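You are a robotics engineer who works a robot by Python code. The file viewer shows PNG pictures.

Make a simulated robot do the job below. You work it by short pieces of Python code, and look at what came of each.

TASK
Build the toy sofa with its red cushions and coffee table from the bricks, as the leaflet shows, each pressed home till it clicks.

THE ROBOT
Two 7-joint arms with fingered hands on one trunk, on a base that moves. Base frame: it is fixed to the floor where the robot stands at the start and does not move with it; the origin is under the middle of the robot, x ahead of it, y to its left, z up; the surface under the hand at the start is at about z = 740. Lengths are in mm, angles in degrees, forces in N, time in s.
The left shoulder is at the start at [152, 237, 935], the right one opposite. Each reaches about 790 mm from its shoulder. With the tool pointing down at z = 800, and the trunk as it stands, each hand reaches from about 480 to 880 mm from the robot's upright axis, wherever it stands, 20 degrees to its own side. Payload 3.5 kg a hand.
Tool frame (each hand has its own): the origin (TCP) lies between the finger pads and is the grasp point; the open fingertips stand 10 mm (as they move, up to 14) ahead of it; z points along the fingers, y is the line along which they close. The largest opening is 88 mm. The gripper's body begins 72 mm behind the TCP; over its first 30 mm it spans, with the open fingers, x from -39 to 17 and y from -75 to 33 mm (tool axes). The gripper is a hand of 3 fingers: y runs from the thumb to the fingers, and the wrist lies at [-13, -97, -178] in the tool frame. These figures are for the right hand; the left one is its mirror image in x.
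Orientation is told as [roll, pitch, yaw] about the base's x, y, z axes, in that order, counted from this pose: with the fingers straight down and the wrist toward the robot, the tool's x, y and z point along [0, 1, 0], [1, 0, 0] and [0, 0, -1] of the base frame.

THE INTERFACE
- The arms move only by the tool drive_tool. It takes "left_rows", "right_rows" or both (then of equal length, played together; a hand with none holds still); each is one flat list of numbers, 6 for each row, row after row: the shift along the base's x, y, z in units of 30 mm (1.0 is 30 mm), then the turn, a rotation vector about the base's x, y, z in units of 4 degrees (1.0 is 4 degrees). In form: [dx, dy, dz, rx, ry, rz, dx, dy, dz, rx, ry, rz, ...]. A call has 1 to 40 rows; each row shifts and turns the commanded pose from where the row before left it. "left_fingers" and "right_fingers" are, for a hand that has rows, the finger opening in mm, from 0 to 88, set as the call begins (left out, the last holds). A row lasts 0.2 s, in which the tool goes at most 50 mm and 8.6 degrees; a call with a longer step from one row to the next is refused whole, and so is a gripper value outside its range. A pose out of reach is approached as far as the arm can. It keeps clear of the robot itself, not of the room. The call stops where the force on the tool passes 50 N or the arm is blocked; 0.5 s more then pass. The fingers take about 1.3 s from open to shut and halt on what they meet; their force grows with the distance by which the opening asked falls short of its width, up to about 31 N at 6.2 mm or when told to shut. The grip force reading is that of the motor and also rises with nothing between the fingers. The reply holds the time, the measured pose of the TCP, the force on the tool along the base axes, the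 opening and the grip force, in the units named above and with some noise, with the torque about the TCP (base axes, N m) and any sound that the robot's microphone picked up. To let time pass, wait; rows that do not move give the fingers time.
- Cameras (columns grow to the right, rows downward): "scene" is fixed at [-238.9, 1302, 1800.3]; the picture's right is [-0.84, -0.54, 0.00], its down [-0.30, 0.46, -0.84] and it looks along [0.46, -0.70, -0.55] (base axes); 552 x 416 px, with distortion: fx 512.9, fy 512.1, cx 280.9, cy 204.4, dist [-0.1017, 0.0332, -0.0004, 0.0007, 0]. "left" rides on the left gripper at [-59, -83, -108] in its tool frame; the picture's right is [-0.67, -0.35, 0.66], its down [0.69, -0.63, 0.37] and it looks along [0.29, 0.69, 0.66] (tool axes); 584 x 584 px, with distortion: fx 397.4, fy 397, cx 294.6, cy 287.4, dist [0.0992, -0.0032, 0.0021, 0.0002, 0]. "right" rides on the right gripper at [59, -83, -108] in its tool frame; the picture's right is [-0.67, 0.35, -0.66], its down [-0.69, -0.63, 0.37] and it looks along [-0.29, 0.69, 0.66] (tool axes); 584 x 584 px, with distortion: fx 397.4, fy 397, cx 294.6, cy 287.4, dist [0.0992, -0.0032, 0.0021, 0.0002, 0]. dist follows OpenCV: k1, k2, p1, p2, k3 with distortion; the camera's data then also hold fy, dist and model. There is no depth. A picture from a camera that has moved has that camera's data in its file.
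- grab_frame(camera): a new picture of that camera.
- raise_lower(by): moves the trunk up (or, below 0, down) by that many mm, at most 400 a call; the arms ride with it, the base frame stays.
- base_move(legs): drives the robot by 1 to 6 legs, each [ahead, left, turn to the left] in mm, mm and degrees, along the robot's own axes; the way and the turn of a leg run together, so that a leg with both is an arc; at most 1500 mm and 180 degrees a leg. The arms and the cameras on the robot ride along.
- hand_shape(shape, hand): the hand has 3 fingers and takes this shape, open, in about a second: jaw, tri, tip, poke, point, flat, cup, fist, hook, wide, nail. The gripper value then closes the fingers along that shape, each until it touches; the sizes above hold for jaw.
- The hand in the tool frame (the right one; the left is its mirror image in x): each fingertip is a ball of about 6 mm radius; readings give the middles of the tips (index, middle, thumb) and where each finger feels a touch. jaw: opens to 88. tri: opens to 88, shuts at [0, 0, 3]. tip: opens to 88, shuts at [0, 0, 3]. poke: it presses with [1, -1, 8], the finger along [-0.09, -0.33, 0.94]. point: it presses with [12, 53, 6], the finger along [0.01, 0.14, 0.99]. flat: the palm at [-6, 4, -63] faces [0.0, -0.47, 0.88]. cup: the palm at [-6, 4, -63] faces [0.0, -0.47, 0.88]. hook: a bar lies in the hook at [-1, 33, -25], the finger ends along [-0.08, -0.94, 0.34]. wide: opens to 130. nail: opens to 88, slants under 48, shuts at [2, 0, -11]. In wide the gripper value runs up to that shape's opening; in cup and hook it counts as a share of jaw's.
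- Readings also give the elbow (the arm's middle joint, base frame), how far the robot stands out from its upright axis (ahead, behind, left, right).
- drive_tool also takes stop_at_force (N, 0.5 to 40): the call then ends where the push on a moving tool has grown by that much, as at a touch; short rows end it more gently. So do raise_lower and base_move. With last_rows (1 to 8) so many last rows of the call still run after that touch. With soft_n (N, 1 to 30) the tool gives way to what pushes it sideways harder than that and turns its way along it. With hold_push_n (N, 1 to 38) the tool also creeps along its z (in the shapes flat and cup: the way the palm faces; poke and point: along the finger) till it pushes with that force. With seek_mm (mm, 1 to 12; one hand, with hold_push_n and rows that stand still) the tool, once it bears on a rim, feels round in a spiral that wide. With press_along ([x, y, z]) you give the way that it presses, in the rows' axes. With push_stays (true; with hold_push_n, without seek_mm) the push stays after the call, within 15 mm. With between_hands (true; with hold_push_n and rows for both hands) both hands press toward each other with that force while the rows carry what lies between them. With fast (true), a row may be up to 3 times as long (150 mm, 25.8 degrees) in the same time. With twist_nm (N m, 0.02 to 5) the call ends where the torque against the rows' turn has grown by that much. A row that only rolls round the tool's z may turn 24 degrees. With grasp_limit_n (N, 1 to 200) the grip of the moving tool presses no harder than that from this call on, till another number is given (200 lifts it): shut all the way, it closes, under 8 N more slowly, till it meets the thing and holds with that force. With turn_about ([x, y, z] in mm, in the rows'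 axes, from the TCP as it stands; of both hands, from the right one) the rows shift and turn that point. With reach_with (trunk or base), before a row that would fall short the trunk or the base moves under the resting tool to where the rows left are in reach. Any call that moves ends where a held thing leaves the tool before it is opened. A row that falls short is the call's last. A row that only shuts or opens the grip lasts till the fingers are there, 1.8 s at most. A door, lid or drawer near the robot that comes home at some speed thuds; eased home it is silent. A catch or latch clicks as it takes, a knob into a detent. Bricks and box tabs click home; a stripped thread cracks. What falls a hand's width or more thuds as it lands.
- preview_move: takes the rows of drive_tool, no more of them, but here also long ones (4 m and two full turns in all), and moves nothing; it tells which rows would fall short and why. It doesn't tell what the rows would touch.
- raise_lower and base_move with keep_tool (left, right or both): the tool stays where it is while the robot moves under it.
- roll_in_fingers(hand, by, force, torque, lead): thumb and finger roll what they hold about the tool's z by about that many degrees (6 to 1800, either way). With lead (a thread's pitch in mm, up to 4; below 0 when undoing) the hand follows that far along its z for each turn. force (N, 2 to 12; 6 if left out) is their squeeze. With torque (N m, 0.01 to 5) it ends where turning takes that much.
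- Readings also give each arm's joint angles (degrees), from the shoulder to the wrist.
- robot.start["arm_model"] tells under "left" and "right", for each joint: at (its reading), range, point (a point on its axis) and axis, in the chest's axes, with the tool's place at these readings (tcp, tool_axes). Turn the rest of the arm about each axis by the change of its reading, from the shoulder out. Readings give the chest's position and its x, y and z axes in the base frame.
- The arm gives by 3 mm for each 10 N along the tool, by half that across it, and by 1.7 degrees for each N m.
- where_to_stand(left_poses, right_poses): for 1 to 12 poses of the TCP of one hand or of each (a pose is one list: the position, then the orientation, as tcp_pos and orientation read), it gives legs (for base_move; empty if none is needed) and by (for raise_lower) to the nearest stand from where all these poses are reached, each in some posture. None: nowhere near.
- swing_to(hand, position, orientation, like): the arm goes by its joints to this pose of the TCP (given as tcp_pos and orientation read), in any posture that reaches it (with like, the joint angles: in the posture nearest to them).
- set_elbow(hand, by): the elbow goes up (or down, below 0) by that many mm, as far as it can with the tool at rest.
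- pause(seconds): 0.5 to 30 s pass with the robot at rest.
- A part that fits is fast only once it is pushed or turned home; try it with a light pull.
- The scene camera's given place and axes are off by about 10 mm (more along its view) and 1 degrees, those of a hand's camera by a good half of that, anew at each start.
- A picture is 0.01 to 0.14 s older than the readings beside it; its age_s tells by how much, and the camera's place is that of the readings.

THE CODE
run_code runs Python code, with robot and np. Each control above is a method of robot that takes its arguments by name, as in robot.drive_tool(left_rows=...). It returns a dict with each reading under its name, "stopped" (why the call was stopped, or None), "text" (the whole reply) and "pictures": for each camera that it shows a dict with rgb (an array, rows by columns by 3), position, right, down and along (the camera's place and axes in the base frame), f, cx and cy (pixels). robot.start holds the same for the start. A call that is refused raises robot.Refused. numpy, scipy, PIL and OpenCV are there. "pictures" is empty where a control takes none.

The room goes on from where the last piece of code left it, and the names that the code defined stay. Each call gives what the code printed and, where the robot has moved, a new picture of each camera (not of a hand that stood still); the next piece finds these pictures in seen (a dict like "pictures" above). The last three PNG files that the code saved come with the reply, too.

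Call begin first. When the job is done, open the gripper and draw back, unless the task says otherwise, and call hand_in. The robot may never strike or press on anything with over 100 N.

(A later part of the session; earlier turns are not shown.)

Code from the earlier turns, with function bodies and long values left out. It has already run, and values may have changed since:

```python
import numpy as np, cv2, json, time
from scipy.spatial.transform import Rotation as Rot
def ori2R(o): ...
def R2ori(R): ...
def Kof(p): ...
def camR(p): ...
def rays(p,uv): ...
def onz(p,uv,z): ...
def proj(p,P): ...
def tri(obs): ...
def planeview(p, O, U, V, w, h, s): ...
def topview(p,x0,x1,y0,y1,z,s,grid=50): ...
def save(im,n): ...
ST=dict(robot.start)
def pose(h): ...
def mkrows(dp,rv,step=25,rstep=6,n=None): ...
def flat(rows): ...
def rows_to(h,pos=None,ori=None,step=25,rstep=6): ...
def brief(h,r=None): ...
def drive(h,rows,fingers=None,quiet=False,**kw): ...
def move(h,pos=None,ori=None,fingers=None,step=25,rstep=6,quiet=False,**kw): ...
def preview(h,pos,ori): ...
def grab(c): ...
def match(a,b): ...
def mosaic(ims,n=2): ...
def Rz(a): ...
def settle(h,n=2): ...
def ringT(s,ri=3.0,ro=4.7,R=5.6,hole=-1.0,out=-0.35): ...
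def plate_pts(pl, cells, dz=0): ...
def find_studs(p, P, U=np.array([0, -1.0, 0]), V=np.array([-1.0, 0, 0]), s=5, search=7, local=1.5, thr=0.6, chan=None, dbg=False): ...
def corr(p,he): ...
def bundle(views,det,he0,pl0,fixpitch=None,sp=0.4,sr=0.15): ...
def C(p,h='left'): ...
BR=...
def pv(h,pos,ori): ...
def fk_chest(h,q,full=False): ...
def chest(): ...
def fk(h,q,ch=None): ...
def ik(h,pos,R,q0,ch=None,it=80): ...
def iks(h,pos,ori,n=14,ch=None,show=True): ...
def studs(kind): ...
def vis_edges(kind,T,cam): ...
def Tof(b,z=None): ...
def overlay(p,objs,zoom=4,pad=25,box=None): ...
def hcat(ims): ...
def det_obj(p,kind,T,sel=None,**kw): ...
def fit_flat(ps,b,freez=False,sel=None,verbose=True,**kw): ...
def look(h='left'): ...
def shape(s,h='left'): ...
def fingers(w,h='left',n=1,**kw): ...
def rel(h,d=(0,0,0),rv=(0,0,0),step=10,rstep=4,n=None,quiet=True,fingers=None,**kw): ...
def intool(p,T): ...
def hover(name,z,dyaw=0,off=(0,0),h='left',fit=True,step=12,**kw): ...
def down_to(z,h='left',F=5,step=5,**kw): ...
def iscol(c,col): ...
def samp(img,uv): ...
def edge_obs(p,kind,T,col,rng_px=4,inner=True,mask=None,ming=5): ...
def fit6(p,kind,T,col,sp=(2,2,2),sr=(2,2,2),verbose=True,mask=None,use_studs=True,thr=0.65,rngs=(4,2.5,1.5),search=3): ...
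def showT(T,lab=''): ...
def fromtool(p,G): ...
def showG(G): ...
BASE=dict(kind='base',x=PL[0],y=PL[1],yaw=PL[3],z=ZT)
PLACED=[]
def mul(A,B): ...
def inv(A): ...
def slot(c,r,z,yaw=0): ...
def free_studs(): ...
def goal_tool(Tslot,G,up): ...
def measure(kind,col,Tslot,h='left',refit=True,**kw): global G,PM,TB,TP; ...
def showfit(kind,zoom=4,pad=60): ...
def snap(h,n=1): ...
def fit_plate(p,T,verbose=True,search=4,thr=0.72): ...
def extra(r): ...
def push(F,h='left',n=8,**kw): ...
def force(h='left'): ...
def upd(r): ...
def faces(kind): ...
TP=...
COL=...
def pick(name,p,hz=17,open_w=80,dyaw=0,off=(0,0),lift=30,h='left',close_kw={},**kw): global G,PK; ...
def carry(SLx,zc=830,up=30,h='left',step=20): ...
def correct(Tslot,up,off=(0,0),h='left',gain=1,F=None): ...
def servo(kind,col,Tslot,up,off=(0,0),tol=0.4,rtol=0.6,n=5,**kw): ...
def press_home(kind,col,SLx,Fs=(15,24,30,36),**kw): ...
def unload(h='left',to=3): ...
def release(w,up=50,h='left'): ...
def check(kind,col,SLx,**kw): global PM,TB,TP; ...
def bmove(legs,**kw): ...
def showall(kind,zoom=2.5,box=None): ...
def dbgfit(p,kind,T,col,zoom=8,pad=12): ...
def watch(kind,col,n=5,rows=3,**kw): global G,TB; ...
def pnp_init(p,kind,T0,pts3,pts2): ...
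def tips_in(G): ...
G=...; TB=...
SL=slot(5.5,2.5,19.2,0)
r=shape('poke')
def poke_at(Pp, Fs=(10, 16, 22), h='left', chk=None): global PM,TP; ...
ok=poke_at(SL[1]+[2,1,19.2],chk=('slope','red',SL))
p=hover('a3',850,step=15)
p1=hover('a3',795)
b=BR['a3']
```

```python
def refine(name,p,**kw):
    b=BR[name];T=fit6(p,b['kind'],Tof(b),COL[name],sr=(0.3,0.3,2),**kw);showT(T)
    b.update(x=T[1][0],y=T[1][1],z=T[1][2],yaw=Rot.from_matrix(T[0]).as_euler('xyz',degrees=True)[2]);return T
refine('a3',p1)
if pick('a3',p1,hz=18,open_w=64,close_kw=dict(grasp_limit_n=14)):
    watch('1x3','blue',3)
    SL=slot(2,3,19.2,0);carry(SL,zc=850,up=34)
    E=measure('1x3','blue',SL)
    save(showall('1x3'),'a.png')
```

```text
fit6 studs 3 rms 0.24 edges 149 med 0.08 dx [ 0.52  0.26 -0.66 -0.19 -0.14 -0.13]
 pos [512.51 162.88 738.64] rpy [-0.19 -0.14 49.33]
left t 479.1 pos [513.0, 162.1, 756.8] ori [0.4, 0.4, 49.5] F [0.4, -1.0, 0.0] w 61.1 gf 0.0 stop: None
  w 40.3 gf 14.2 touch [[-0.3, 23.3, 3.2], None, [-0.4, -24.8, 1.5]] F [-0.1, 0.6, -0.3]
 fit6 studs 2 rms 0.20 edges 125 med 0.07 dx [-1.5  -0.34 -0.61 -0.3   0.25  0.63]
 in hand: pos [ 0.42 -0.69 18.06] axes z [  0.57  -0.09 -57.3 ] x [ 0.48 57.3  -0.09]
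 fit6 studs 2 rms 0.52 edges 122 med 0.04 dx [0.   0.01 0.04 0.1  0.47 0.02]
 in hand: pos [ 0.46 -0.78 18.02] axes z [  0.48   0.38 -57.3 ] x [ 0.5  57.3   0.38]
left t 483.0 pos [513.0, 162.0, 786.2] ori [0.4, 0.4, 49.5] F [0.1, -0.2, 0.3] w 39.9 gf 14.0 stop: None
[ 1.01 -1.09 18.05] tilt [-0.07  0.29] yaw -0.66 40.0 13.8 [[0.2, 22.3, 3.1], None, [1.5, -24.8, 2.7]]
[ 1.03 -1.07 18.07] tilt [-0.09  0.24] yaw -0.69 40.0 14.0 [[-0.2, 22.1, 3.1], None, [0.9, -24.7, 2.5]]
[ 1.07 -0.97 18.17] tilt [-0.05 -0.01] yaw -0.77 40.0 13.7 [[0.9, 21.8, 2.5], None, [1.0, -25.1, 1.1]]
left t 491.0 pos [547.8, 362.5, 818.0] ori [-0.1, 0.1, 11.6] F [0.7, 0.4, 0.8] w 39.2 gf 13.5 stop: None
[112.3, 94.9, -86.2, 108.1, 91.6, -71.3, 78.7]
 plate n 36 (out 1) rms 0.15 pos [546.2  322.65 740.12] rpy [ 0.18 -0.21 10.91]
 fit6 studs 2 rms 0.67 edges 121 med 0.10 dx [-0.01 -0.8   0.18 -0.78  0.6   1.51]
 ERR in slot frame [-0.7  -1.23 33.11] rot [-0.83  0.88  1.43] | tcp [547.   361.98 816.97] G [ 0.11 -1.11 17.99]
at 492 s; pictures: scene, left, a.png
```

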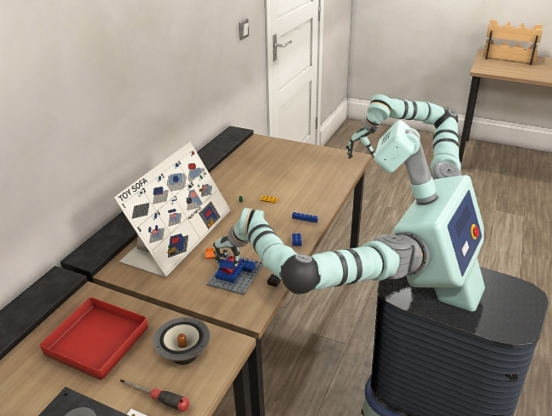

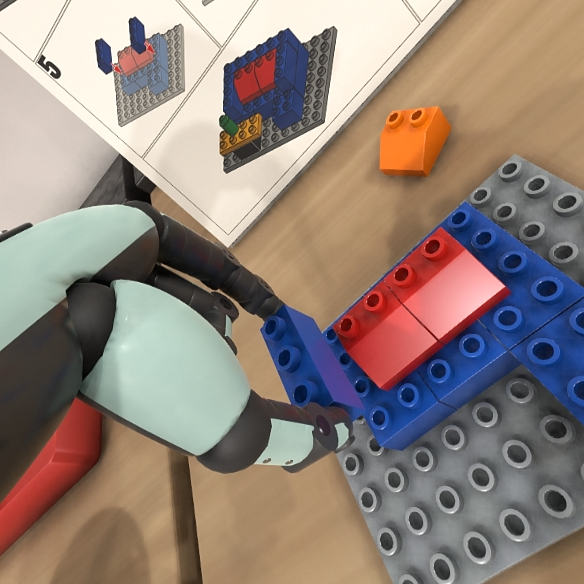

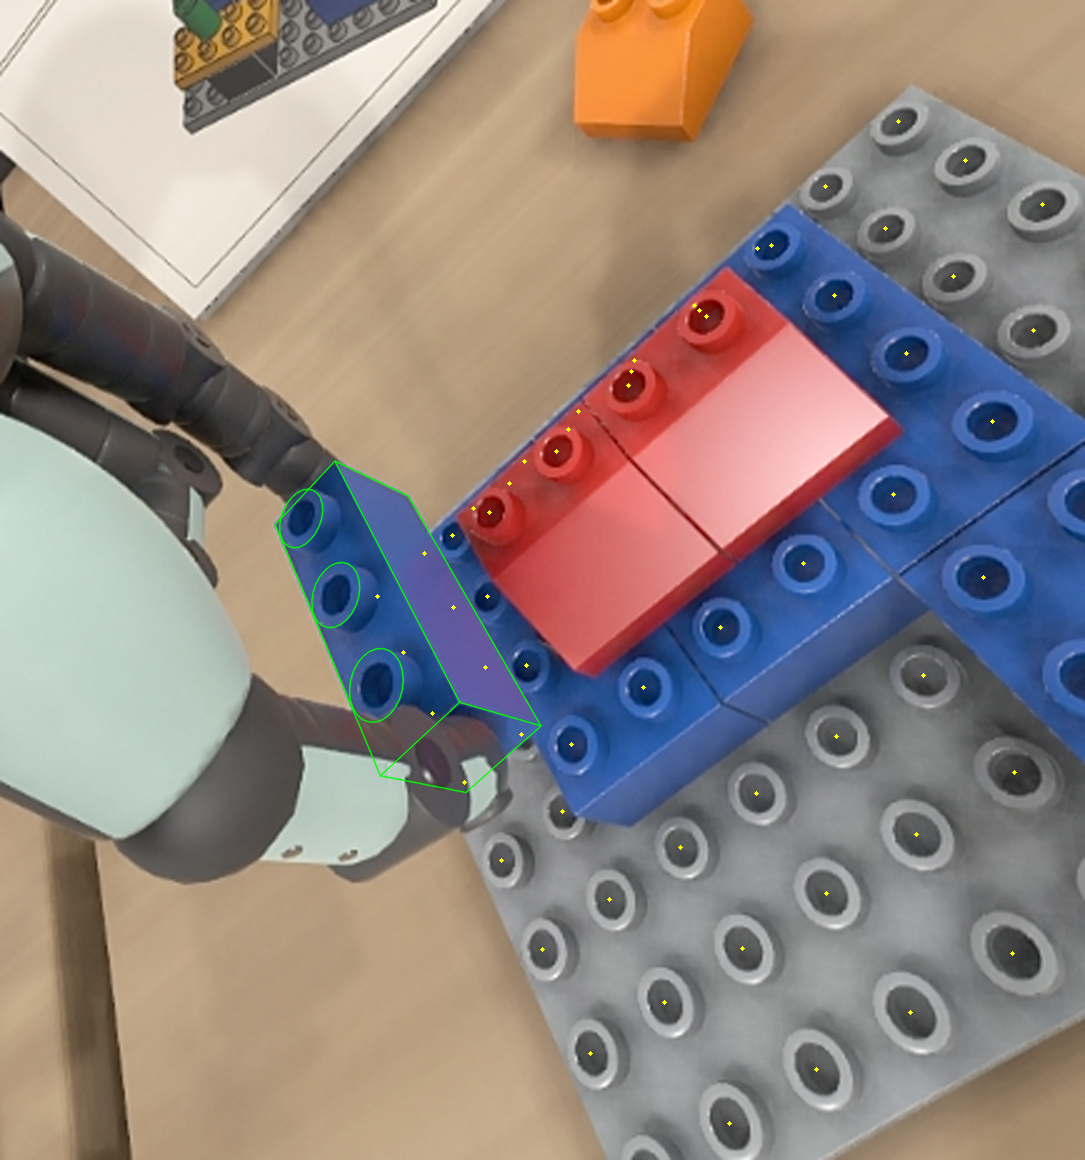

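```python
OCC=[]
def occluded(W,cam):
    occ=np.zeros(len(W),bool)
    for k,T in OCC:
        V,F=faces(k);Vw=V@T[0].T+T[1];c=Vw.mean(0);t0=np.zeros(len(W));t1=np.ones(len(W));D=W-cam
        for f in F:
            n=np.cross(Vw[f[1]]-Vw[f[0]],Vw[f[2]]-Vw[f[1]]);n/=np.linalg.norm(n);n*=np.sign(n@(Vw[f[0]]-c))
            den=D@n;t=((Vw[f[0]]-cam)@n+0.15)/np.where(np.abs(den)<1e-9,1e-9,den)
            t0=np.where(den<0,np.maximum(t0,t),t0);t1=np.where(den>=0,np.minimum(t1,t),t1)
        occ|=(t0<t1)&(t0<0.995)
    return occ
_edge_obs=edge_obs
def edge_obs(p,kind,T,col,rng_px=4,**kw):
    E=_edge_obs(p,kind,T,col,rng_px,**kw)
    if OCC and len(E): E=E[~occluded(E[:,:3]@T[0].T+T[1],p['position'])]
    return E
def measure(kind,col,Tslot,h='left',refit=True,**kw):
    global TP,G,PM,TB,OCC
    p=look(h);PM=p;TP=fit_plate(p,Tof(BASE))
    BASE.update(x=TP[1][0],y=TP[1][1],yaw=Rot.from_matrix(TP[0]).as_euler('xyz',degrees=True)[2])
    OCC=[(k,mul(TP,T)) for k,T in PLACED if k!='round']
    TB=fit6(p,kind,fromtool(p,G),col,**kw) if refit else fromtool(p,G);G=intool(p,TB);OCC=[]
    E=mul(inv(mul(TP,Tslot)),TB);rv=Rot.from_matrix(E[0]).as_rotvec(degrees=True)
    print(' ERR in slot frame',E[1],'rot',rv,'| tcp',p['tcp'],'G',G[1])
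    return E
E=servo('1x3','blue',SL,26,(0,2.5),tol=0.8,rtol=1.2,n=2)
E=servo('1x3','blue',SL,9,(0,1.8),tol=0.8,n=1)
E=servo('1x3','blue',SL,6,(0,0.15),rtol=1.0)
r=rel('left',(0,0,-6),step=1,stop_at_force=2.5,quiet=False)
E=measure('1x3','blue',SL)
ok=np.abs(E[1][:2]).max()<0.8 and press_home('1x3','blue',SL,(10,14))
if ok:
    release(60);check('1x3','blue',SL);PLACED.append(('1x3',SL))
save(showall('1x3'),'a.png')
```

```text
plate n 33 (out 3) rms 0.16 pos [545.03 321.71 739.64] rpy [ 0.1  -0.17 10.85]
 fit6 studs 2 rms 0.67 edges 121 med 0.10 dx [ 0.03  0.07  0.01  0.09  0.08 -0.15]
 ERR in slot frame [-0.74  3.1  26.95] rot [ 0.14  0.38 -0.31] | tcp [544.94 365.   810.27] G [ 0.19 -1.1  17.98]
 plate n 32 (out 1) rms 0.15 pos [545.99 321.95 739.25] rpy [-0.   -0.18 11.03]
 fit6 studs 2 rms 0.59 edges 110 med 0.10 dx [-0.14  0.44  0.17  0.38  0.06 -1.2 ]
 ERR in slot frame [0.55 2.35 9.62] rot [ 0.24 -0.19 -1.52] | tcp [547.22 364.44 792.32] G [ 0.71 -1.25 17.82]
 plate n 32 (out 1) rms 0.16 pos [546.   320.58 739.52] rpy [-0.02 -0.09 10.96]
 fit6 studs 2 rms 0.67 edges 96 med 0.10 dx [ 0.04  0.01 -0.01  0.2   0.01 -0.  ]
 ERR in slot frame [0.34 0.69 5.35] rot [ 0.44 -0.07  0.05] | tcp [547.51 361.41 788.31] G [ 0.76 -1.22 17.83]
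 plate n 32 (out 1) rms 0.15 pos [546.56 321.44 739.55] rpy [ 0.17 -0.18 11.01]
 fit6 studs 2 rms 0.66 edges 92 med 0.12 dx [-0.1  -0.08  0.14  0.    0.09  0.01]
 ERR in slot frame [ 0.42 -0.08  5.77] rot [ 0.   -0.11  0.06] | tcp [548.24 361.59 788.76] G [ 0.68 -1.34 17.68]
 plate n 32 (out 1) rms 0.16 pos [547.09 321.26 739.66] rpy [ 0.03 -0.28 10.88]
 fit6 studs 2 rms 0.68 edges 96 med 0.10 dx [-0.13 -0.1  -0.21 -0.2  -0.24  0.37]
 ERR in slot frame [0.1  0.31 6.78] rot [-0.22 -0.33  0.44] | tcp [548.41 361.98 790.03] G [ 0.54 -1.42 17.9 ]
left t 498.9 pos [547.4, 361.4, 785.2] ori [0.1, -1.1, 11.6] F [0.2, -0.2, 0.7] w 39.5 gf 14.0 stop: stopped in row 6 (left hand): the force on the tool changed by as much as was asked; the commanded pose now lies on the row's line, as far along as the tool got
 plate n 32 (out 1) rms 0.16 pos [547.14 321.11 739.17] rpy [ 0.04 -0.19 11.1 ]
 fit6 studs 2 rms 0.33 edges 90 med 0.12 dx [-0.21 -0.    0.18  1.36 -0.01 -0.23]
 ERR in slot frame [-0.21 -0.21  3.44] rot [ 1.16 -0.33  0.03] | tcp [548.46 361.05 786.  ] G [ 0.82 -1.62 17.71]
*** HEARD click at 500.6
left t 500.6 pos [548.0, 363.0, 781.9] ori [0.0, -1.2, 11.6] F [-1.2, -1.0, 9.9] w 40.1 gf 14.3 stop: None heard=click
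    ['heard: click'] [[0.9, 21.5, 3.4], None, [0.8, -24.7, 3.6]] [0.01, 0.12, -0.02]
 plate n 31 (out 1) rms 0.17 pos [547.47 321.29 739.15] rpy [ 0.07 -0.11 11.01]
 fit6 studs 2 rms 0.20 edges 77 med 0.11 dx [ 0.63  0.37  0.53 -1.11 -0.15 -0.22]
 ERR in slot frame [ 0.6   0.15 -0.39] rot [-0.02 -0.53 -0.17] | tcp [549.01 361.48 781.62] G [ 0.95 -0.95 17.18]
  unloaded [0.45 1.45 4.3 ]
left t 507.1 pos [546.8, 362.4, 783.1] ori [0.2, -1.1, 11.7] F [1.0, -0.2, -0.3] w 64.1 gf 0.1 stop: None
left t 509.3 pos [547.1, 362.9, 832.2] ori [0.2, -1.1, 11.7] F [-0.8, 0.2, 0.8] w 64.2 gf 0.0 stop: None
 plate n 33 (out 1) rms 0.16 pos [545.59 320.41 739.25] rpy [ 0.07 -0.07 11.26]
 fit6 studs 3 rms 0.16 edges 107 med 0.10 dx [ 0.2   0.01 -0.2   0.05 -0.01  0.15]
 SEAT [ 0.2   0.03 -0.2 ] [ 0.05 -0.01  0.15]
at 510 s; pictures: scene, left, a.png
```

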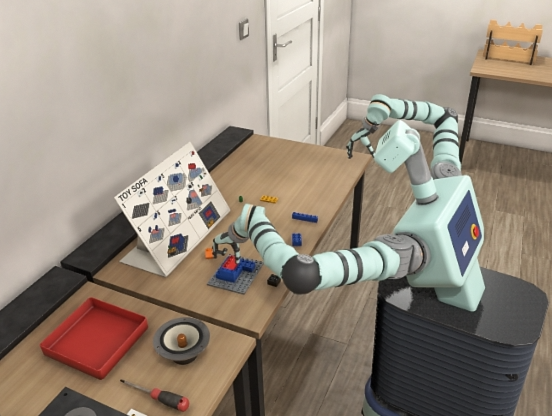

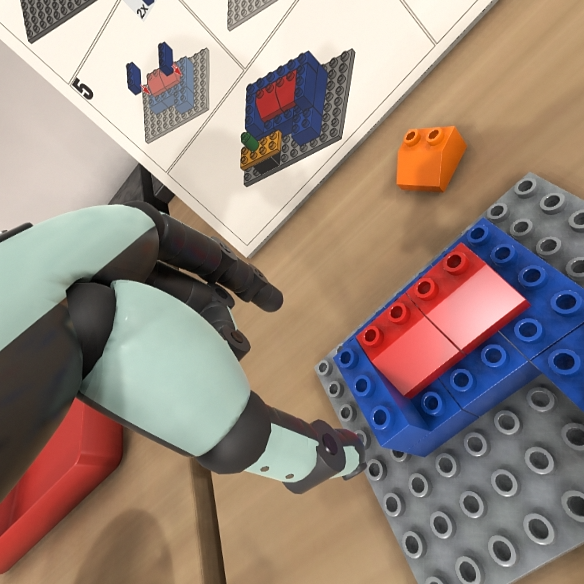

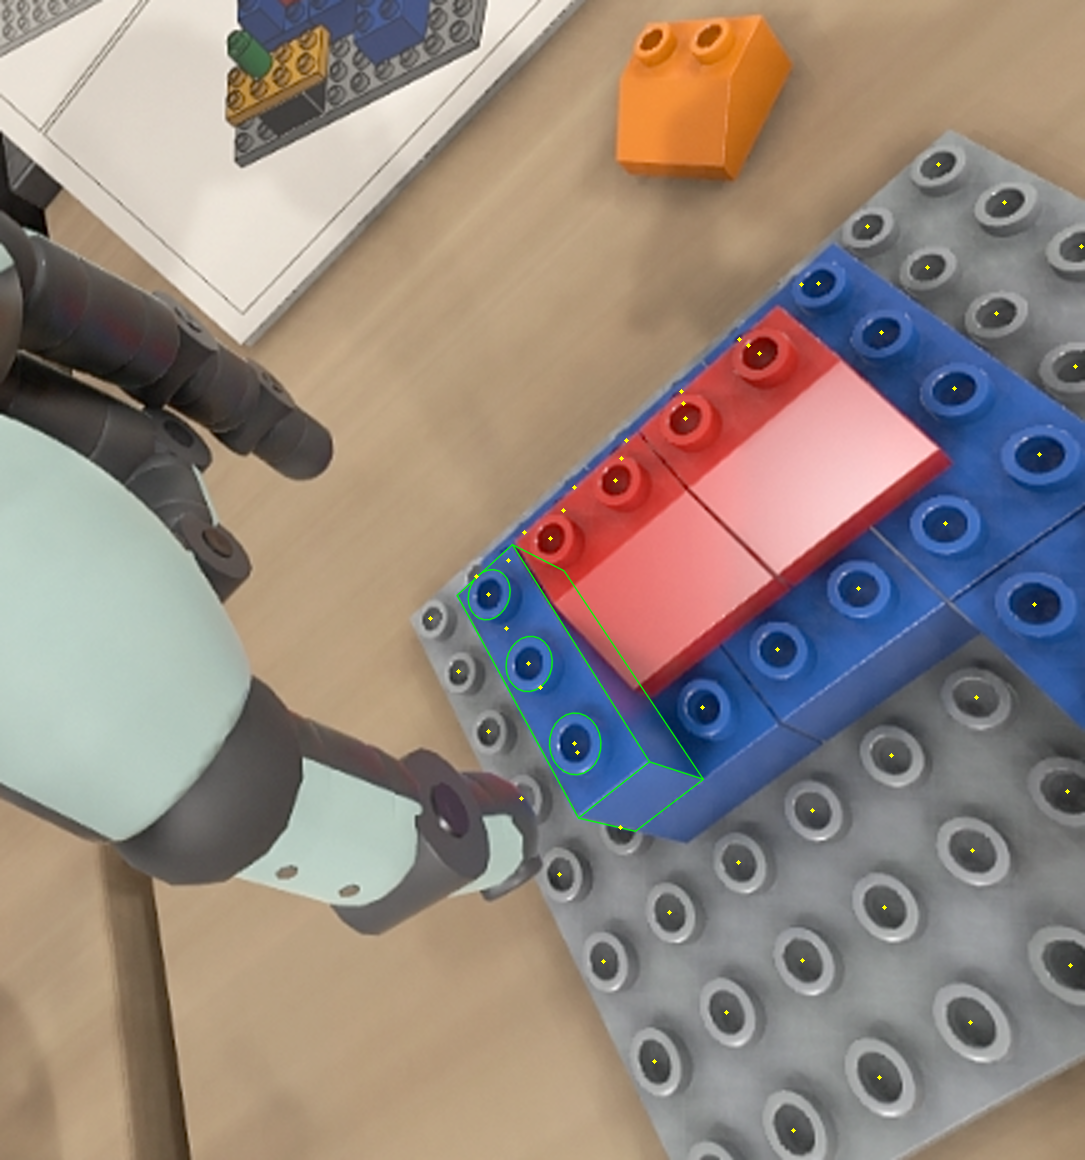

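```python
move('left',[530,340,855],None,step=15,quiet=True,fingers=68)
p=hover('b3',855,step=18)
p1=hover('b3',795)
refine('b3',p1)
b=BR['b3'];save(hcat([overlay(q,[(b['kind'],Tof(b))],zoom=4) for q in (p,p1)]),'a.png')
```

```text
1x3 x 428.63 y 205.58 yaw -48.05 z 739.30 n [3] rms 0.04
  tcp [427.84 203.59 854.26] [-0.1, 0.2, -47.9] brick-tcp [0.8 2. ] q [113.3, 97.2, -75.6, 127.6, 117.5, -60.7, 27.4]
1x3 x 429.66 y 205.25 yaw -48.20 z 739.30 n [3] rms 0.03
  tcp [428.18 204.74 795.42] [-0.2, 0.2, -47.9] brick-tcp [1.48 0.51] q [105.1, 96.0, -78.2, 130.0, 104.7, -51.7, 27.8]
 fit6 studs 3 rms 0.16 edges 155 med 0.10 dx [-0.04  0.06  0.06 -0.03  0.06  0.14]
 pos [429.67 205.33 739.36] rpy [ -0.03   0.06 -48.07]
at 516 s; pictures: scene, left, a.png
```

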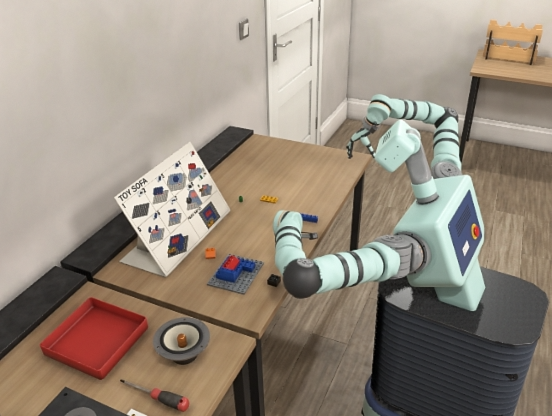

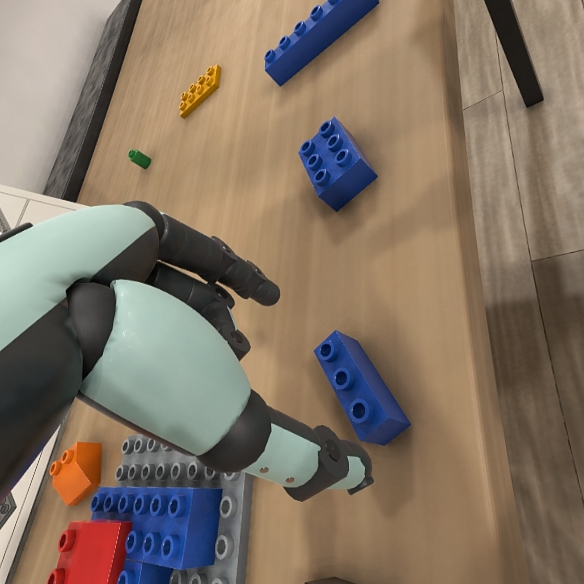

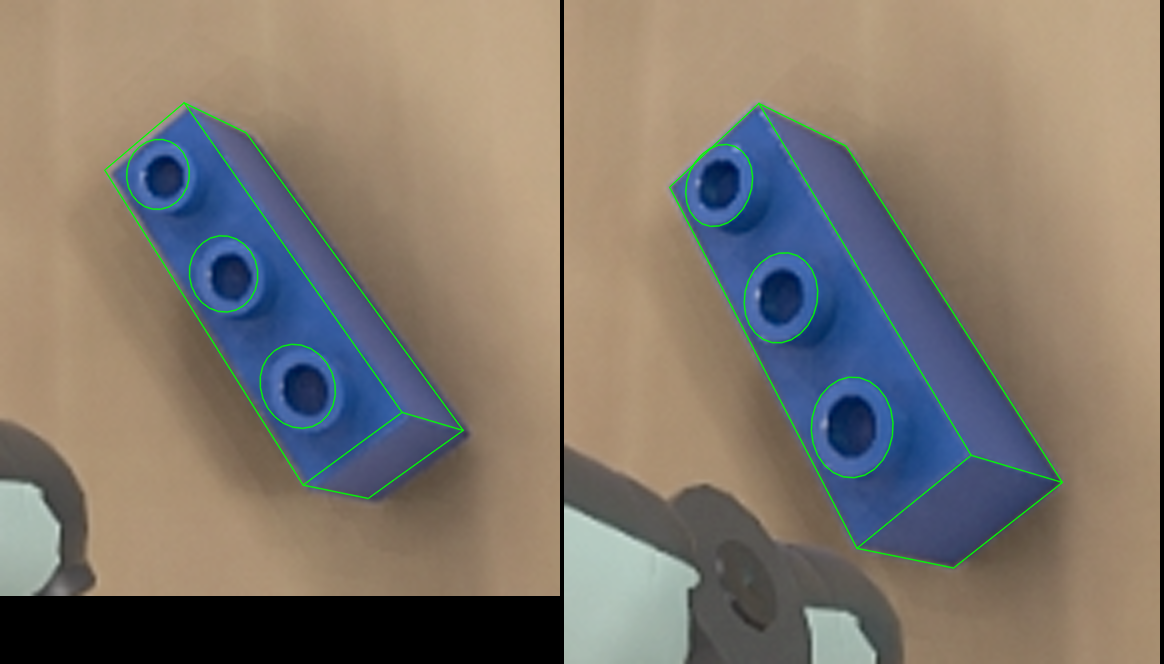

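```python
ok=False
if pick('b3',p1,hz=18.3,open_w=64,close_kw=dict(grasp_limit_n=14)):
    SL=slot(7,3,19.2,0);carry(SL,zc=840,up=34)
    E=measure('1x3','blue',SL)
    save(showall('1x3'),'b.png')
    if np.abs(E[1][:2]).max()<4:
        E=servo('1x3','blue',SL,26,(0,-2.5),tol=0.8,rtol=1.2,n=2)
        E=servo('1x3','blue',SL,9,(0,-1.8),tol=0.8,n=1)
        E=servo('1x3','blue',SL,6,(0,-0.1),rtol=1.0)
        r=rel('left',(0,0,-6),step=1,stop_at_force=2.5,quiet=False)
        E=measure('1x3','blue',SL)
        ok=np.abs(E[1][:2]).max()<0.8 and press_home('1x3','blue',SL,(10,14))
if ok:
    release(60);check('1x3','blue',SL);PLACED.append(('1x3',SL))
save(showall('1x3'),'a.png')
```

```text
left t 518.6 pos [430.7, 205.3, 757.5] ori [0.1, -0.1, -48.2] F [0.1, -0.8, -0.1] w 62.2 gf 0.1 stop: None
  w 40.4 gf 13.9 touch [[-0.2, 22.0, 3.3], None, [-0.1, -25.5, 3.5]] F [0.0, -0.7, 0.9]
 fit6 studs 3 rms 0.93 edges 127 med 0.15 dx [-0.8   0.29 -0.23 -0.92 -0.14 -0.94]
 in hand: pos [-0.42 -1.56 18.3 ] axes z [  1.06   0.08 -57.29] x [-0.79 57.29  0.06]
 fit6 studs 3 rms 1.08 edges 124 med 0.12 dx [ 0.66 -0.11 -0.16 -0.21  0.67  0.4 ]
 in hand: pos [-0.58 -1.03 18.45] axes z [  1.26   0.75 -57.28] x [-0.4  57.29  0.74]
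left t 522.3 pos [428.6, 206.7, 786.1] ori [0.1, -0.1, -48.2] F [-0.9, 0.4, -0.7] w 39.5 gf 14.3 stop: None
left t 527.7 pos [560.8, 282.6, 819.2] ori [1.1, -0.4, 11.5] F [-0.3, 0.1, 1.1] w 40.2 gf 13.5 stop: None
[115.4, 83.2, -86.1, 108.8, 90.0, -80.9, 93.5]
 plate n 33 (out 0) rms 0.15 pos [545.8  320.72 739.57] rpy [ 0.   -0.08 11.41]
 fit6 studs 2 rms 0.57 edges 123 med 0.08 dx [-1.19 -0.92  0.56  0.28 -0.13  1.11]
 ERR in slot frame [-3.76 -1.85 35.65] rot [0.27 0.27 0.84] | tcp [559.96 281.94 818.72] G [-1.42 -2.19 17.85]
 plate n 28 (out 1) rms 0.15 pos [546.89 320.76 738.65] rpy [-0.07 -0.06 11.51]
 fit6 studs 2 rms 0.54 edges 122 med 0.08 dx [ 0.08  0.05 -0.11 -0.05 -0.13 -0.04]
 ERR in slot frame [ 0.09 -3.03 25.72] rot [-0.   -0.39 -0.2 ] | tcp [564.9  281.65 808.05] G [-1.38 -2.09 17.97]
 plate n 25 (out 1) rms 0.17 pos [546.26 321.47 739.47] rpy [ 0.05 -0.14 11.37]
 fit6 studs 2 rms 0.32 edges 124 med 0.08 dx [ 0.06  0.46  0.18  0.4   0.08 -1.2 ]
 ERR in slot frame [-0.24 -1.47  9.39] rot [ 0.26  0.22 -0.93] | tcp [563.73 283.19 792.27] G [-0.83 -2.05 17.8 ]
 plate n 26 (out 1) rms 0.17 pos [546.44 320.43 739.48] rpy [-0.02 -0.11 11.37]
 fit6 studs 2 rms 0.42 edges 124 med 0.09 dx [-0.08 -0.05  0.12  0.04  0.09 -0.  ]
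 ERR in slot frame [-0.07 -0.1   6.69] rot [-0.    0.26 -0.06] | tcp [563.86 283.78 789.5 ] G [-0.88 -2.15 17.68]
left t 534.0 pos [563.0, 284.3, 785.6] ori [0.6, -0.5, 11.8] F [-0.2, 1.3, -0.1] w 40.2 gf 14.3 stop: stopped in row 6 (left hand): the force on the tool changed by as much as was asked; the commanded pose now lies on the row's line, as far along as the tool got
 plate n 27 (out 1) rms 0.18 pos [546.17 320.24 739.51] rpy [-0.01 -0.17 11.31]
 fit6 studs 2 rms 0.50 edges 127 med 0.08 dx [-0.16 -0.21 -0.11 -0.48 -0.29  0.26]
 ERR in slot frame [-0.02 -0.01  3.34] rot [-0.48 -0.01  0.3 ] | tcp [563.59 283.97 786.29] G [-1.18 -2.25 17.78]
left t 535.7 pos [564.4, 283.9, 782.2] ori [0.5, -0.5, 11.8] F [0.2, 1.4, 9.2] w 40.7 gf 14.1 stop: None
    [] [[-1.4, 20.6, 3.6], None, [-1.5, -26.1, 2.9]] [-0.01, 0.08, -0.05]
 plate n 25 (out 0) rms 0.18 pos [545.44 319.34 740.21] rpy [-0.06 -0.09 11.3 ]
 fit6 studs 3 rms 0.44 edges 117 med 0.09 dx [ 0.21  0.4   0.77  2.29 -0.32  0.22]
 ERR in slot frame [ 0.38  0.37 -0.07] rot [ 1.77 -0.43  0.5 ] | tcp [563.1  282.68 782.83] G [-0.31 -1.97 17.02]
*** HEARD click at 537.5
left t 537.5 pos [563.0, 284.0, 780.5] ori [0.5, -0.6, 11.8] F [-2.1, 1.7, 12.9] w 40.8 gf 14.4 stop: None heard=click
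    ['heard: click'] [[-0.5, 20.9, 2.8], None, [-1.2, -27.0, 2.6]] [-0.04, 0.12, -0.04]
 plate n 24 (out 1) rms 0.18 pos [545.59 320.87 738.89] rpy [-0.03 -0.03 11.36]
 fit6 studs 2 rms 0.56 edges 111 med 0.13 dx [ 0.02  0.22  0.69 -1.58  0.01 -0.18]
 ERR in slot frame [ 0.57  0.39 -0.43] rot [ 0.19 -0.46  0.31] | tcp [563.49 284.39 780.43] G [-0.43 -1.96 16.32]
  unloaded [0.7  0.63 3.09]
left t 544.4 pos [563.9, 284.5, 780.6] ori [0.6, -0.5, 11.8] F [0.6, -0.6, 0.2] w 61.1 gf 0.2 stop: None
left t 546.7 pos [563.2, 284.3, 830.1] ori [0.6, -0.5, 11.8] F [0.4, 0.0, 0.1] w 61.2 gf 0.0 stop: None
 plate n 29 (out 1) rms 0.14 pos [545.95 320.07 739.38] rpy [-0.03 -0.04 11.27]
 fit6 studs 3 rms 0.07 edges 141 med 0.11 dx [-0.12  0.04  0.25  0.67 -0.39  0.52]
 SEAT [-0.04  0.17  0.25] [ 0.67 -0.39  0.52]
at 547 s; pictures: scene, left, b.png, a.png
```

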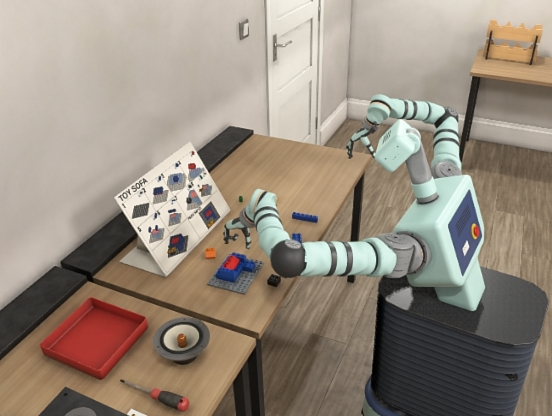

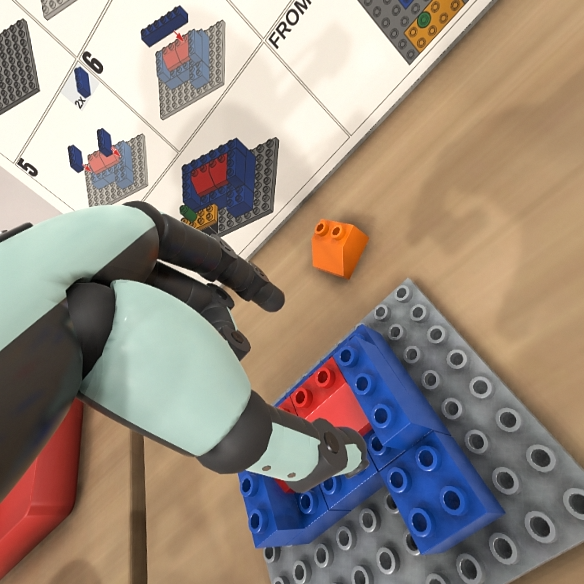

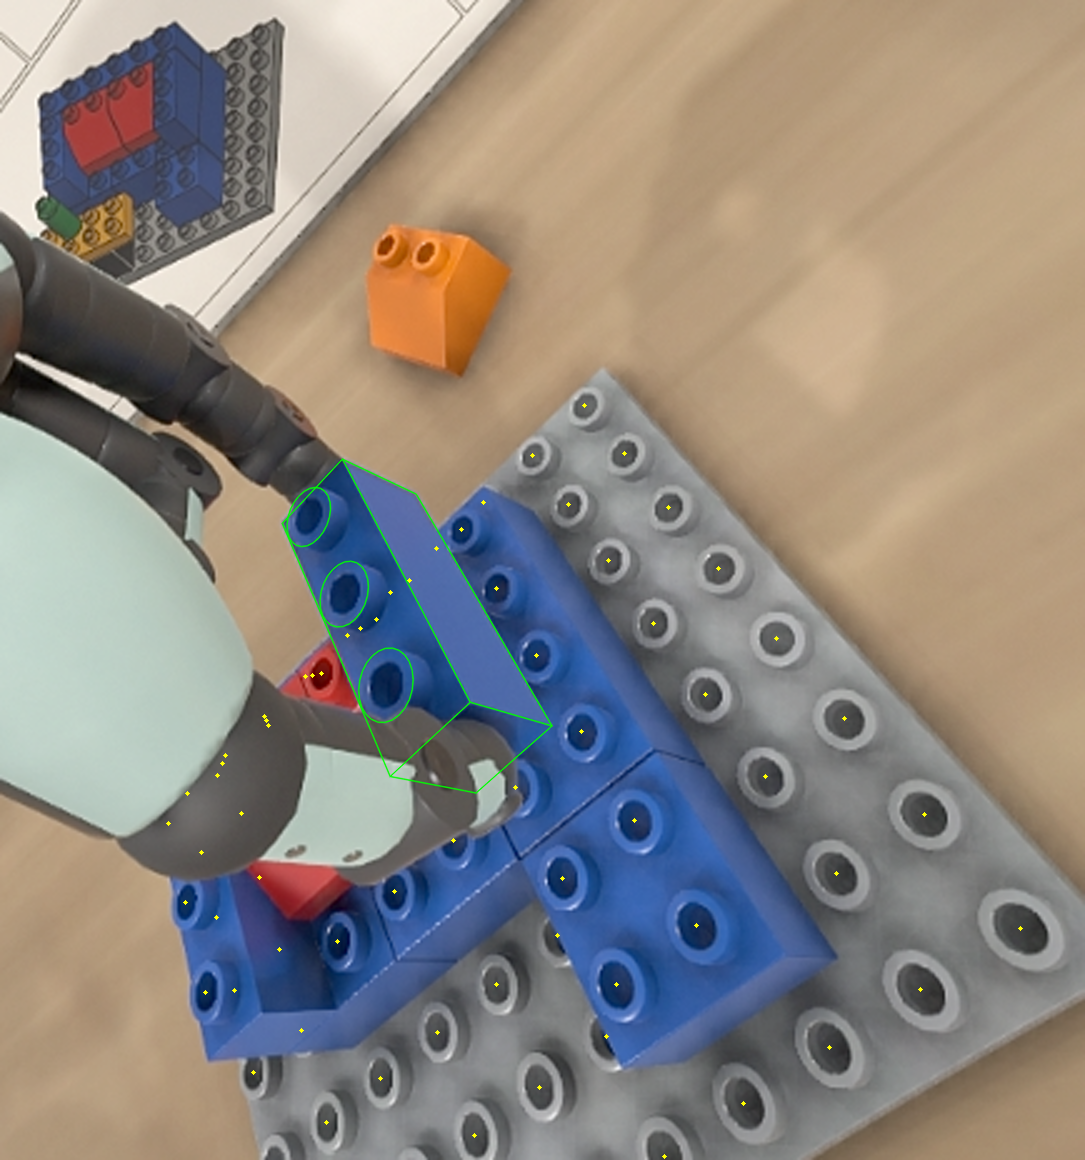

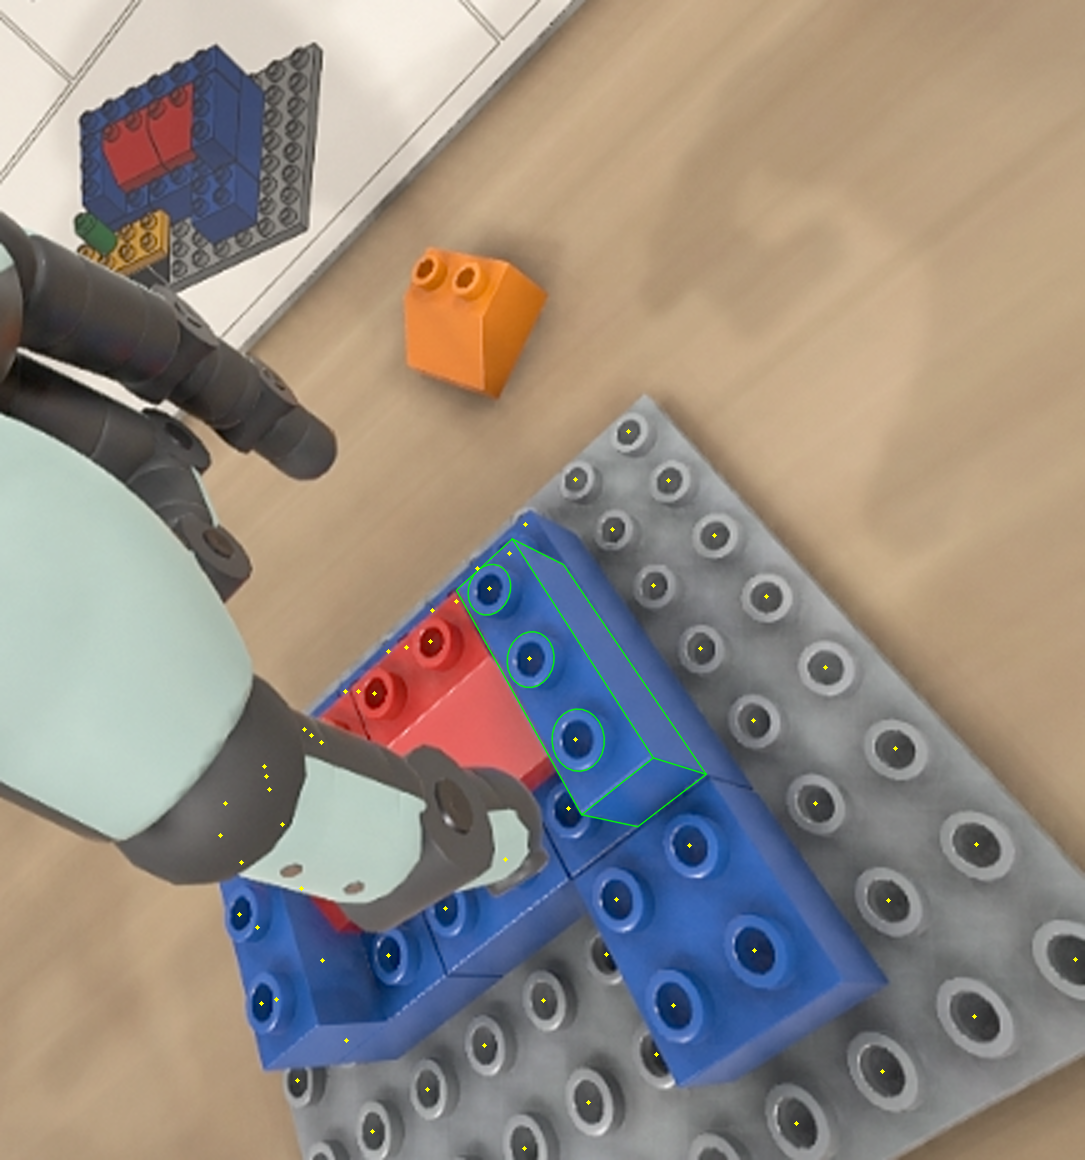

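```python
move('left',[550,240,860],None,step=15,quiet=True)
shape('wide');fingers(112,grasp_limit_n=12)
b=BR['long']
pv('left',[b['x'],b['y'],752],[0,0,b['yaw']])
p=hover('long',860,step=20,off=(0,-2))
p1=hover('long',795,off=(0,-2))
refine('long',p1)
b=BR['long'];save(hcat([overlay(q,[(b['kind'],Tof(b))],zoom=3) for q in (p,p1)]),'a.png')
```

```text
left [508, -63, 752] [0, 0, 13] every row is in reach
1x6 x 509.89 y -60.07 yaw 13.62 z 739.30 n [6] rms 0.14
  tcp [507.24 -64.3  860.19] [-0.1, -0.1, 13.0] brick-tcp [2.65 4.23] q [135.4, 29.4, -89.0, 87.6, 109.4, -104.9, 134.3]
1x6 x 510.37 y -61.36 yaw 13.45 z 739.30 n [6] rms 0.17
  tcp [508.26 -63.5  797.24] [-0.1, -0.1, 13.5] brick-tcp [2.11 2.14] q [129.8, 27.5, -92.2, 89.5, 102.0, -101.0, 137.9]
 fit6 studs 6 rms 0.09 edges 244 med 0.07 dx [-0.38 -0.31  0.76 -0.12 -0.02  0.04]
 pos [510.08 -61.77 740.06] rpy [-0.12 -0.02 13.49]
at 558 s; pictures: scene, left, a.png
```

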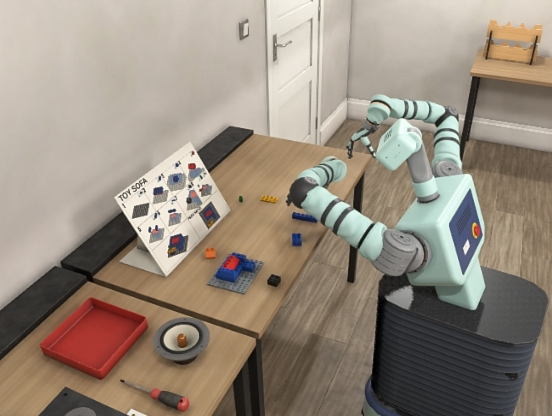

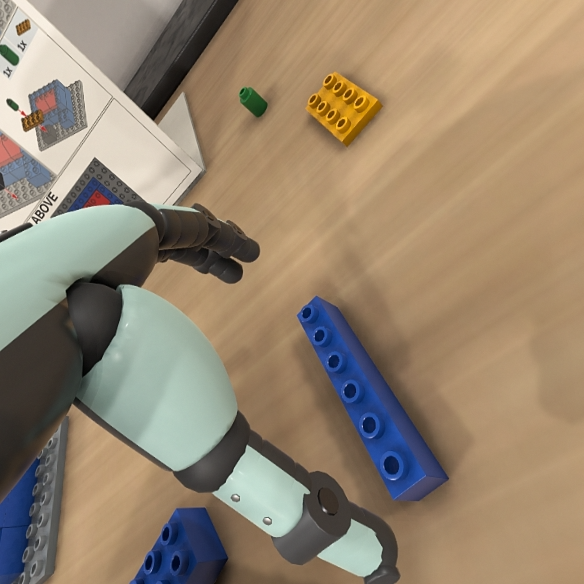

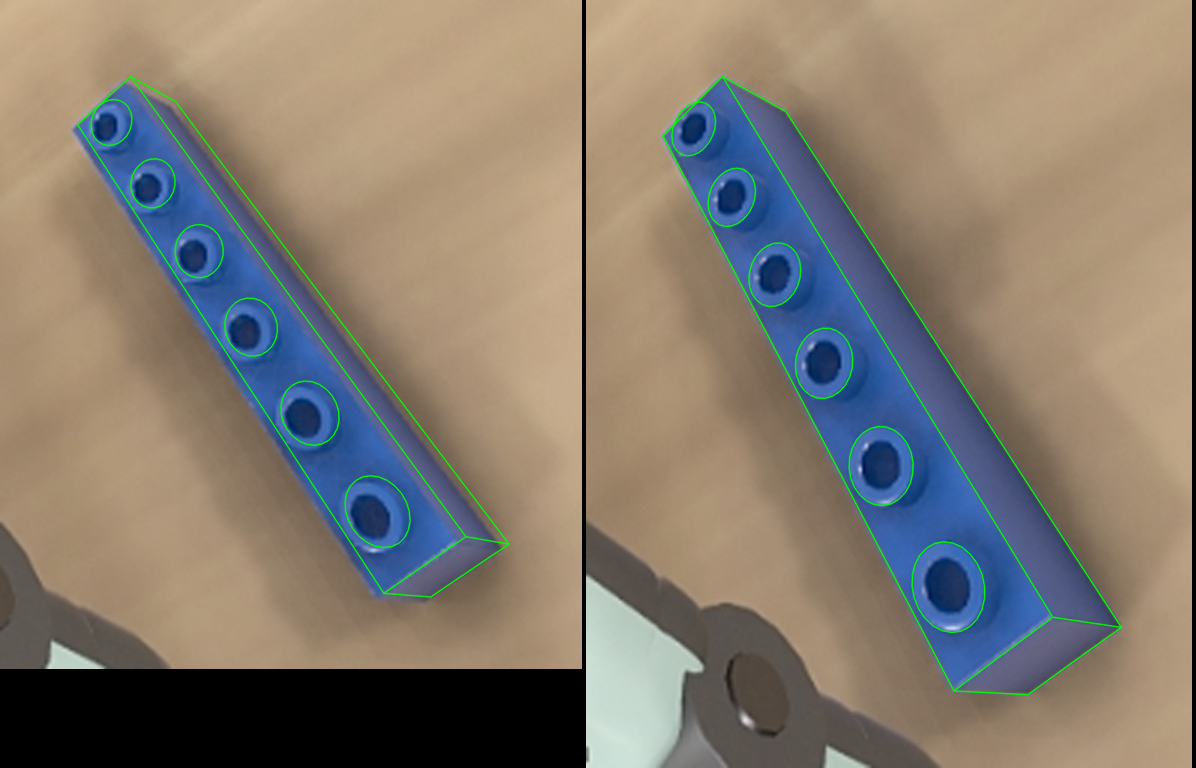

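```python
if pick('long',p1,hz=13.5,open_w=110,off=(0,-2),lift=6,close_kw=dict(grasp_limit_n=10)):
    watch('1x6','blue',4,rows=4);print(ST['left_fingertips'])
    save(dbgfit(look(),'1x6',TB,'blue',zoom=4,pad=30),'a.png')
```

```text
left t 560.8 pos [510.5, -63.7, 751.8] ori [-0.1, -0.1, 13.5] F [0.6, 0.3, -0.5] w 110.0 gf 0.1 stop: None
  w 92.1 gf 10.5 touch [[-5.3, 47.4, -7.1], [9.0, 47.4, 7.8], [-0.9, -47.7, -6.5]] F [-0.8, 1.4, 1.3]
 fit6 studs 4 rms 0.20 edges 197 med 0.08 dx [ 0.73  0.63 -0.35 -0.16 -0.01 -0.14]
 in hand: pos [ 1.14 -0.3  13.23] axes z [  0.21   0.06 -57.3 ] x [-0.13 57.3   0.06]
 fit6 studs 4 rms 0.37 edges 179 med 0.08 dx [ 1.18 -0.42  0.73 -1.8  -0.79 -0.3 ]
 in hand: pos [ 0.36  1.05 12.49] axes z [  2.02  -0.72 -57.26] x [-0.42 57.29 -0.74]
left t 563.7 pos [510.5, -62.6, 757.8] ori [-0.1, -0.1, 13.5] F [0.2, 0.5, 0.1] w 93.2 gf 10.1 stop: None
[ 0.23  0.59 13.06] tilt [ 2.36 -0.39] yaw -0.37 92.5 10.4 [[-6.1, 48.3, -7.3], [8.0, 46.7, 2.1], [-1.0, -47.4, -5.8]]
[ 0.24  0.44 13.06] tilt [ 2.35 -0.2 ] yaw -0.30 92.5 9.5 [[-6.0, 47.9, -6.9], [8.0, 45.9, 2.1], [-0.6, -47.5, -5.8]]
[ 0.19  0.47 13.05] tilt [ 2.47 -0.25] yaw -0.33 92.5 10.0 [[-5.7, 48.6, -6.9], [8.2, 47.0, 1.5], [-0.8, -47.7, -5.5]]
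[-0.26  0.45 13.02] tilt [ 3.15 -0.22] yaw -0.61 92.5 10.7 [[-5.6, 48.5, -7.0], [7.9, 47.0, 1.4], [-0.8, -47.5, -6.6]]
[[-6.3, 52.5, 0.5], [9.6, 47.3, 3.8], [0.8, -52.2, -0.1]]
[0.75 0.86 0.86 0.69] [[ 0.57 -0.22]
 [ 0.27  0.01]
 [ 0.23 -0.07]
 [ 0.29 -0.1 ]]
at 568 s; pictures: scene, left, a.png
```

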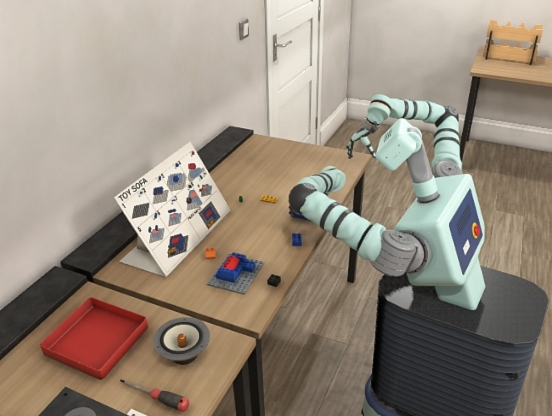

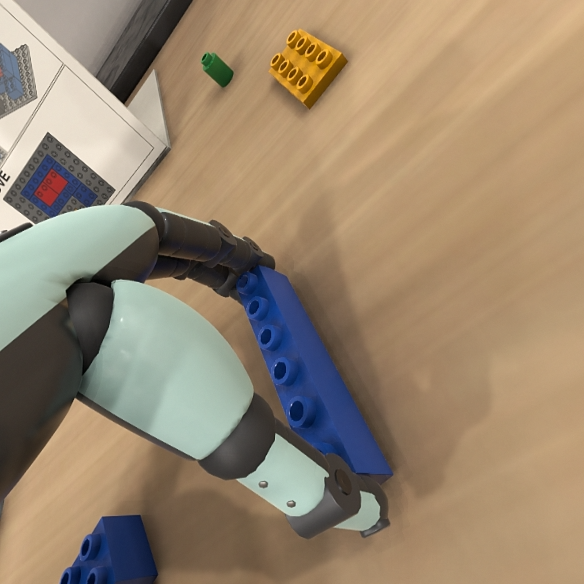

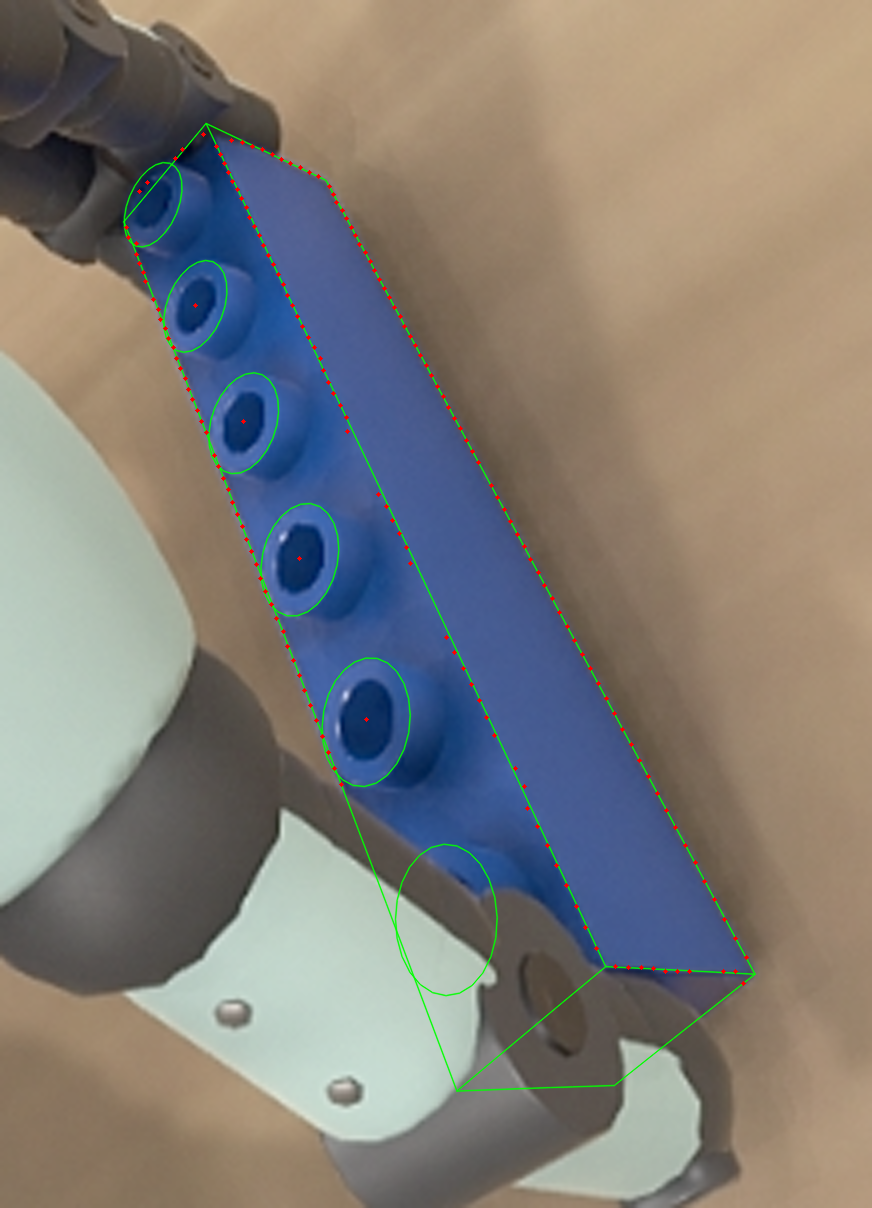

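```python
watch('1x6','blue',6,rows=8);print(ST['left_fingertips'])
```

```text
[-0.3   0.36 12.97] tilt [ 3.18 -0.14] yaw -0.57 92.5 10.0 [[-5.3, 47.8, -7.4], [7.2, 47.0, 1.6], [-0.3, -47.7, -6.7]]
[-0.32  0.17 13.04] tilt [ 3.05 -0.13] yaw -0.47 92.5 9.5 [[-6.4, 47.7, -6.8], [7.8, 46.6, 0.9], [-0.8, -47.2, -6.1]]
[-0.33  0.16 13.03] tilt [ 3.1  -0.09] yaw -0.47 92.5 9.4 [[-5.3, 48.0, -7.5], [8.3, 47.1, 0.6], [-1.1, -47.0, -5.6]]
[-0.33  0.18 13.03] tilt [ 3.06 -0.17] yaw -0.49 92.5 9.8 [[-5.7, 48.2, -6.1], [8.7, 47.2, 1.5], [-1.1, -48.5, -6.6]]
[-0.34  0.12 13.01] tilt [ 3.05 -0.08] yaw -0.46 92.5 9.9 [[-5.4, 48.2, -7.5], [7.3, 47.9, 1.1], [-1.1, -47.7, -6.5]]
[-0.33  0.16 13.01] tilt [ 3.06 -0.15] yaw -0.48 92.5 9.9 [[-5.4, 48.3, -7.5], [8.3, 47.1, 1.1], [-0.2, -48.7, -6.4]]
[[-5.8, 52.2, 1.5], [9.2, 45.7, 3.8], [-1.1, -53.4, 0.3]]
at 578 s; pictures: scene
```

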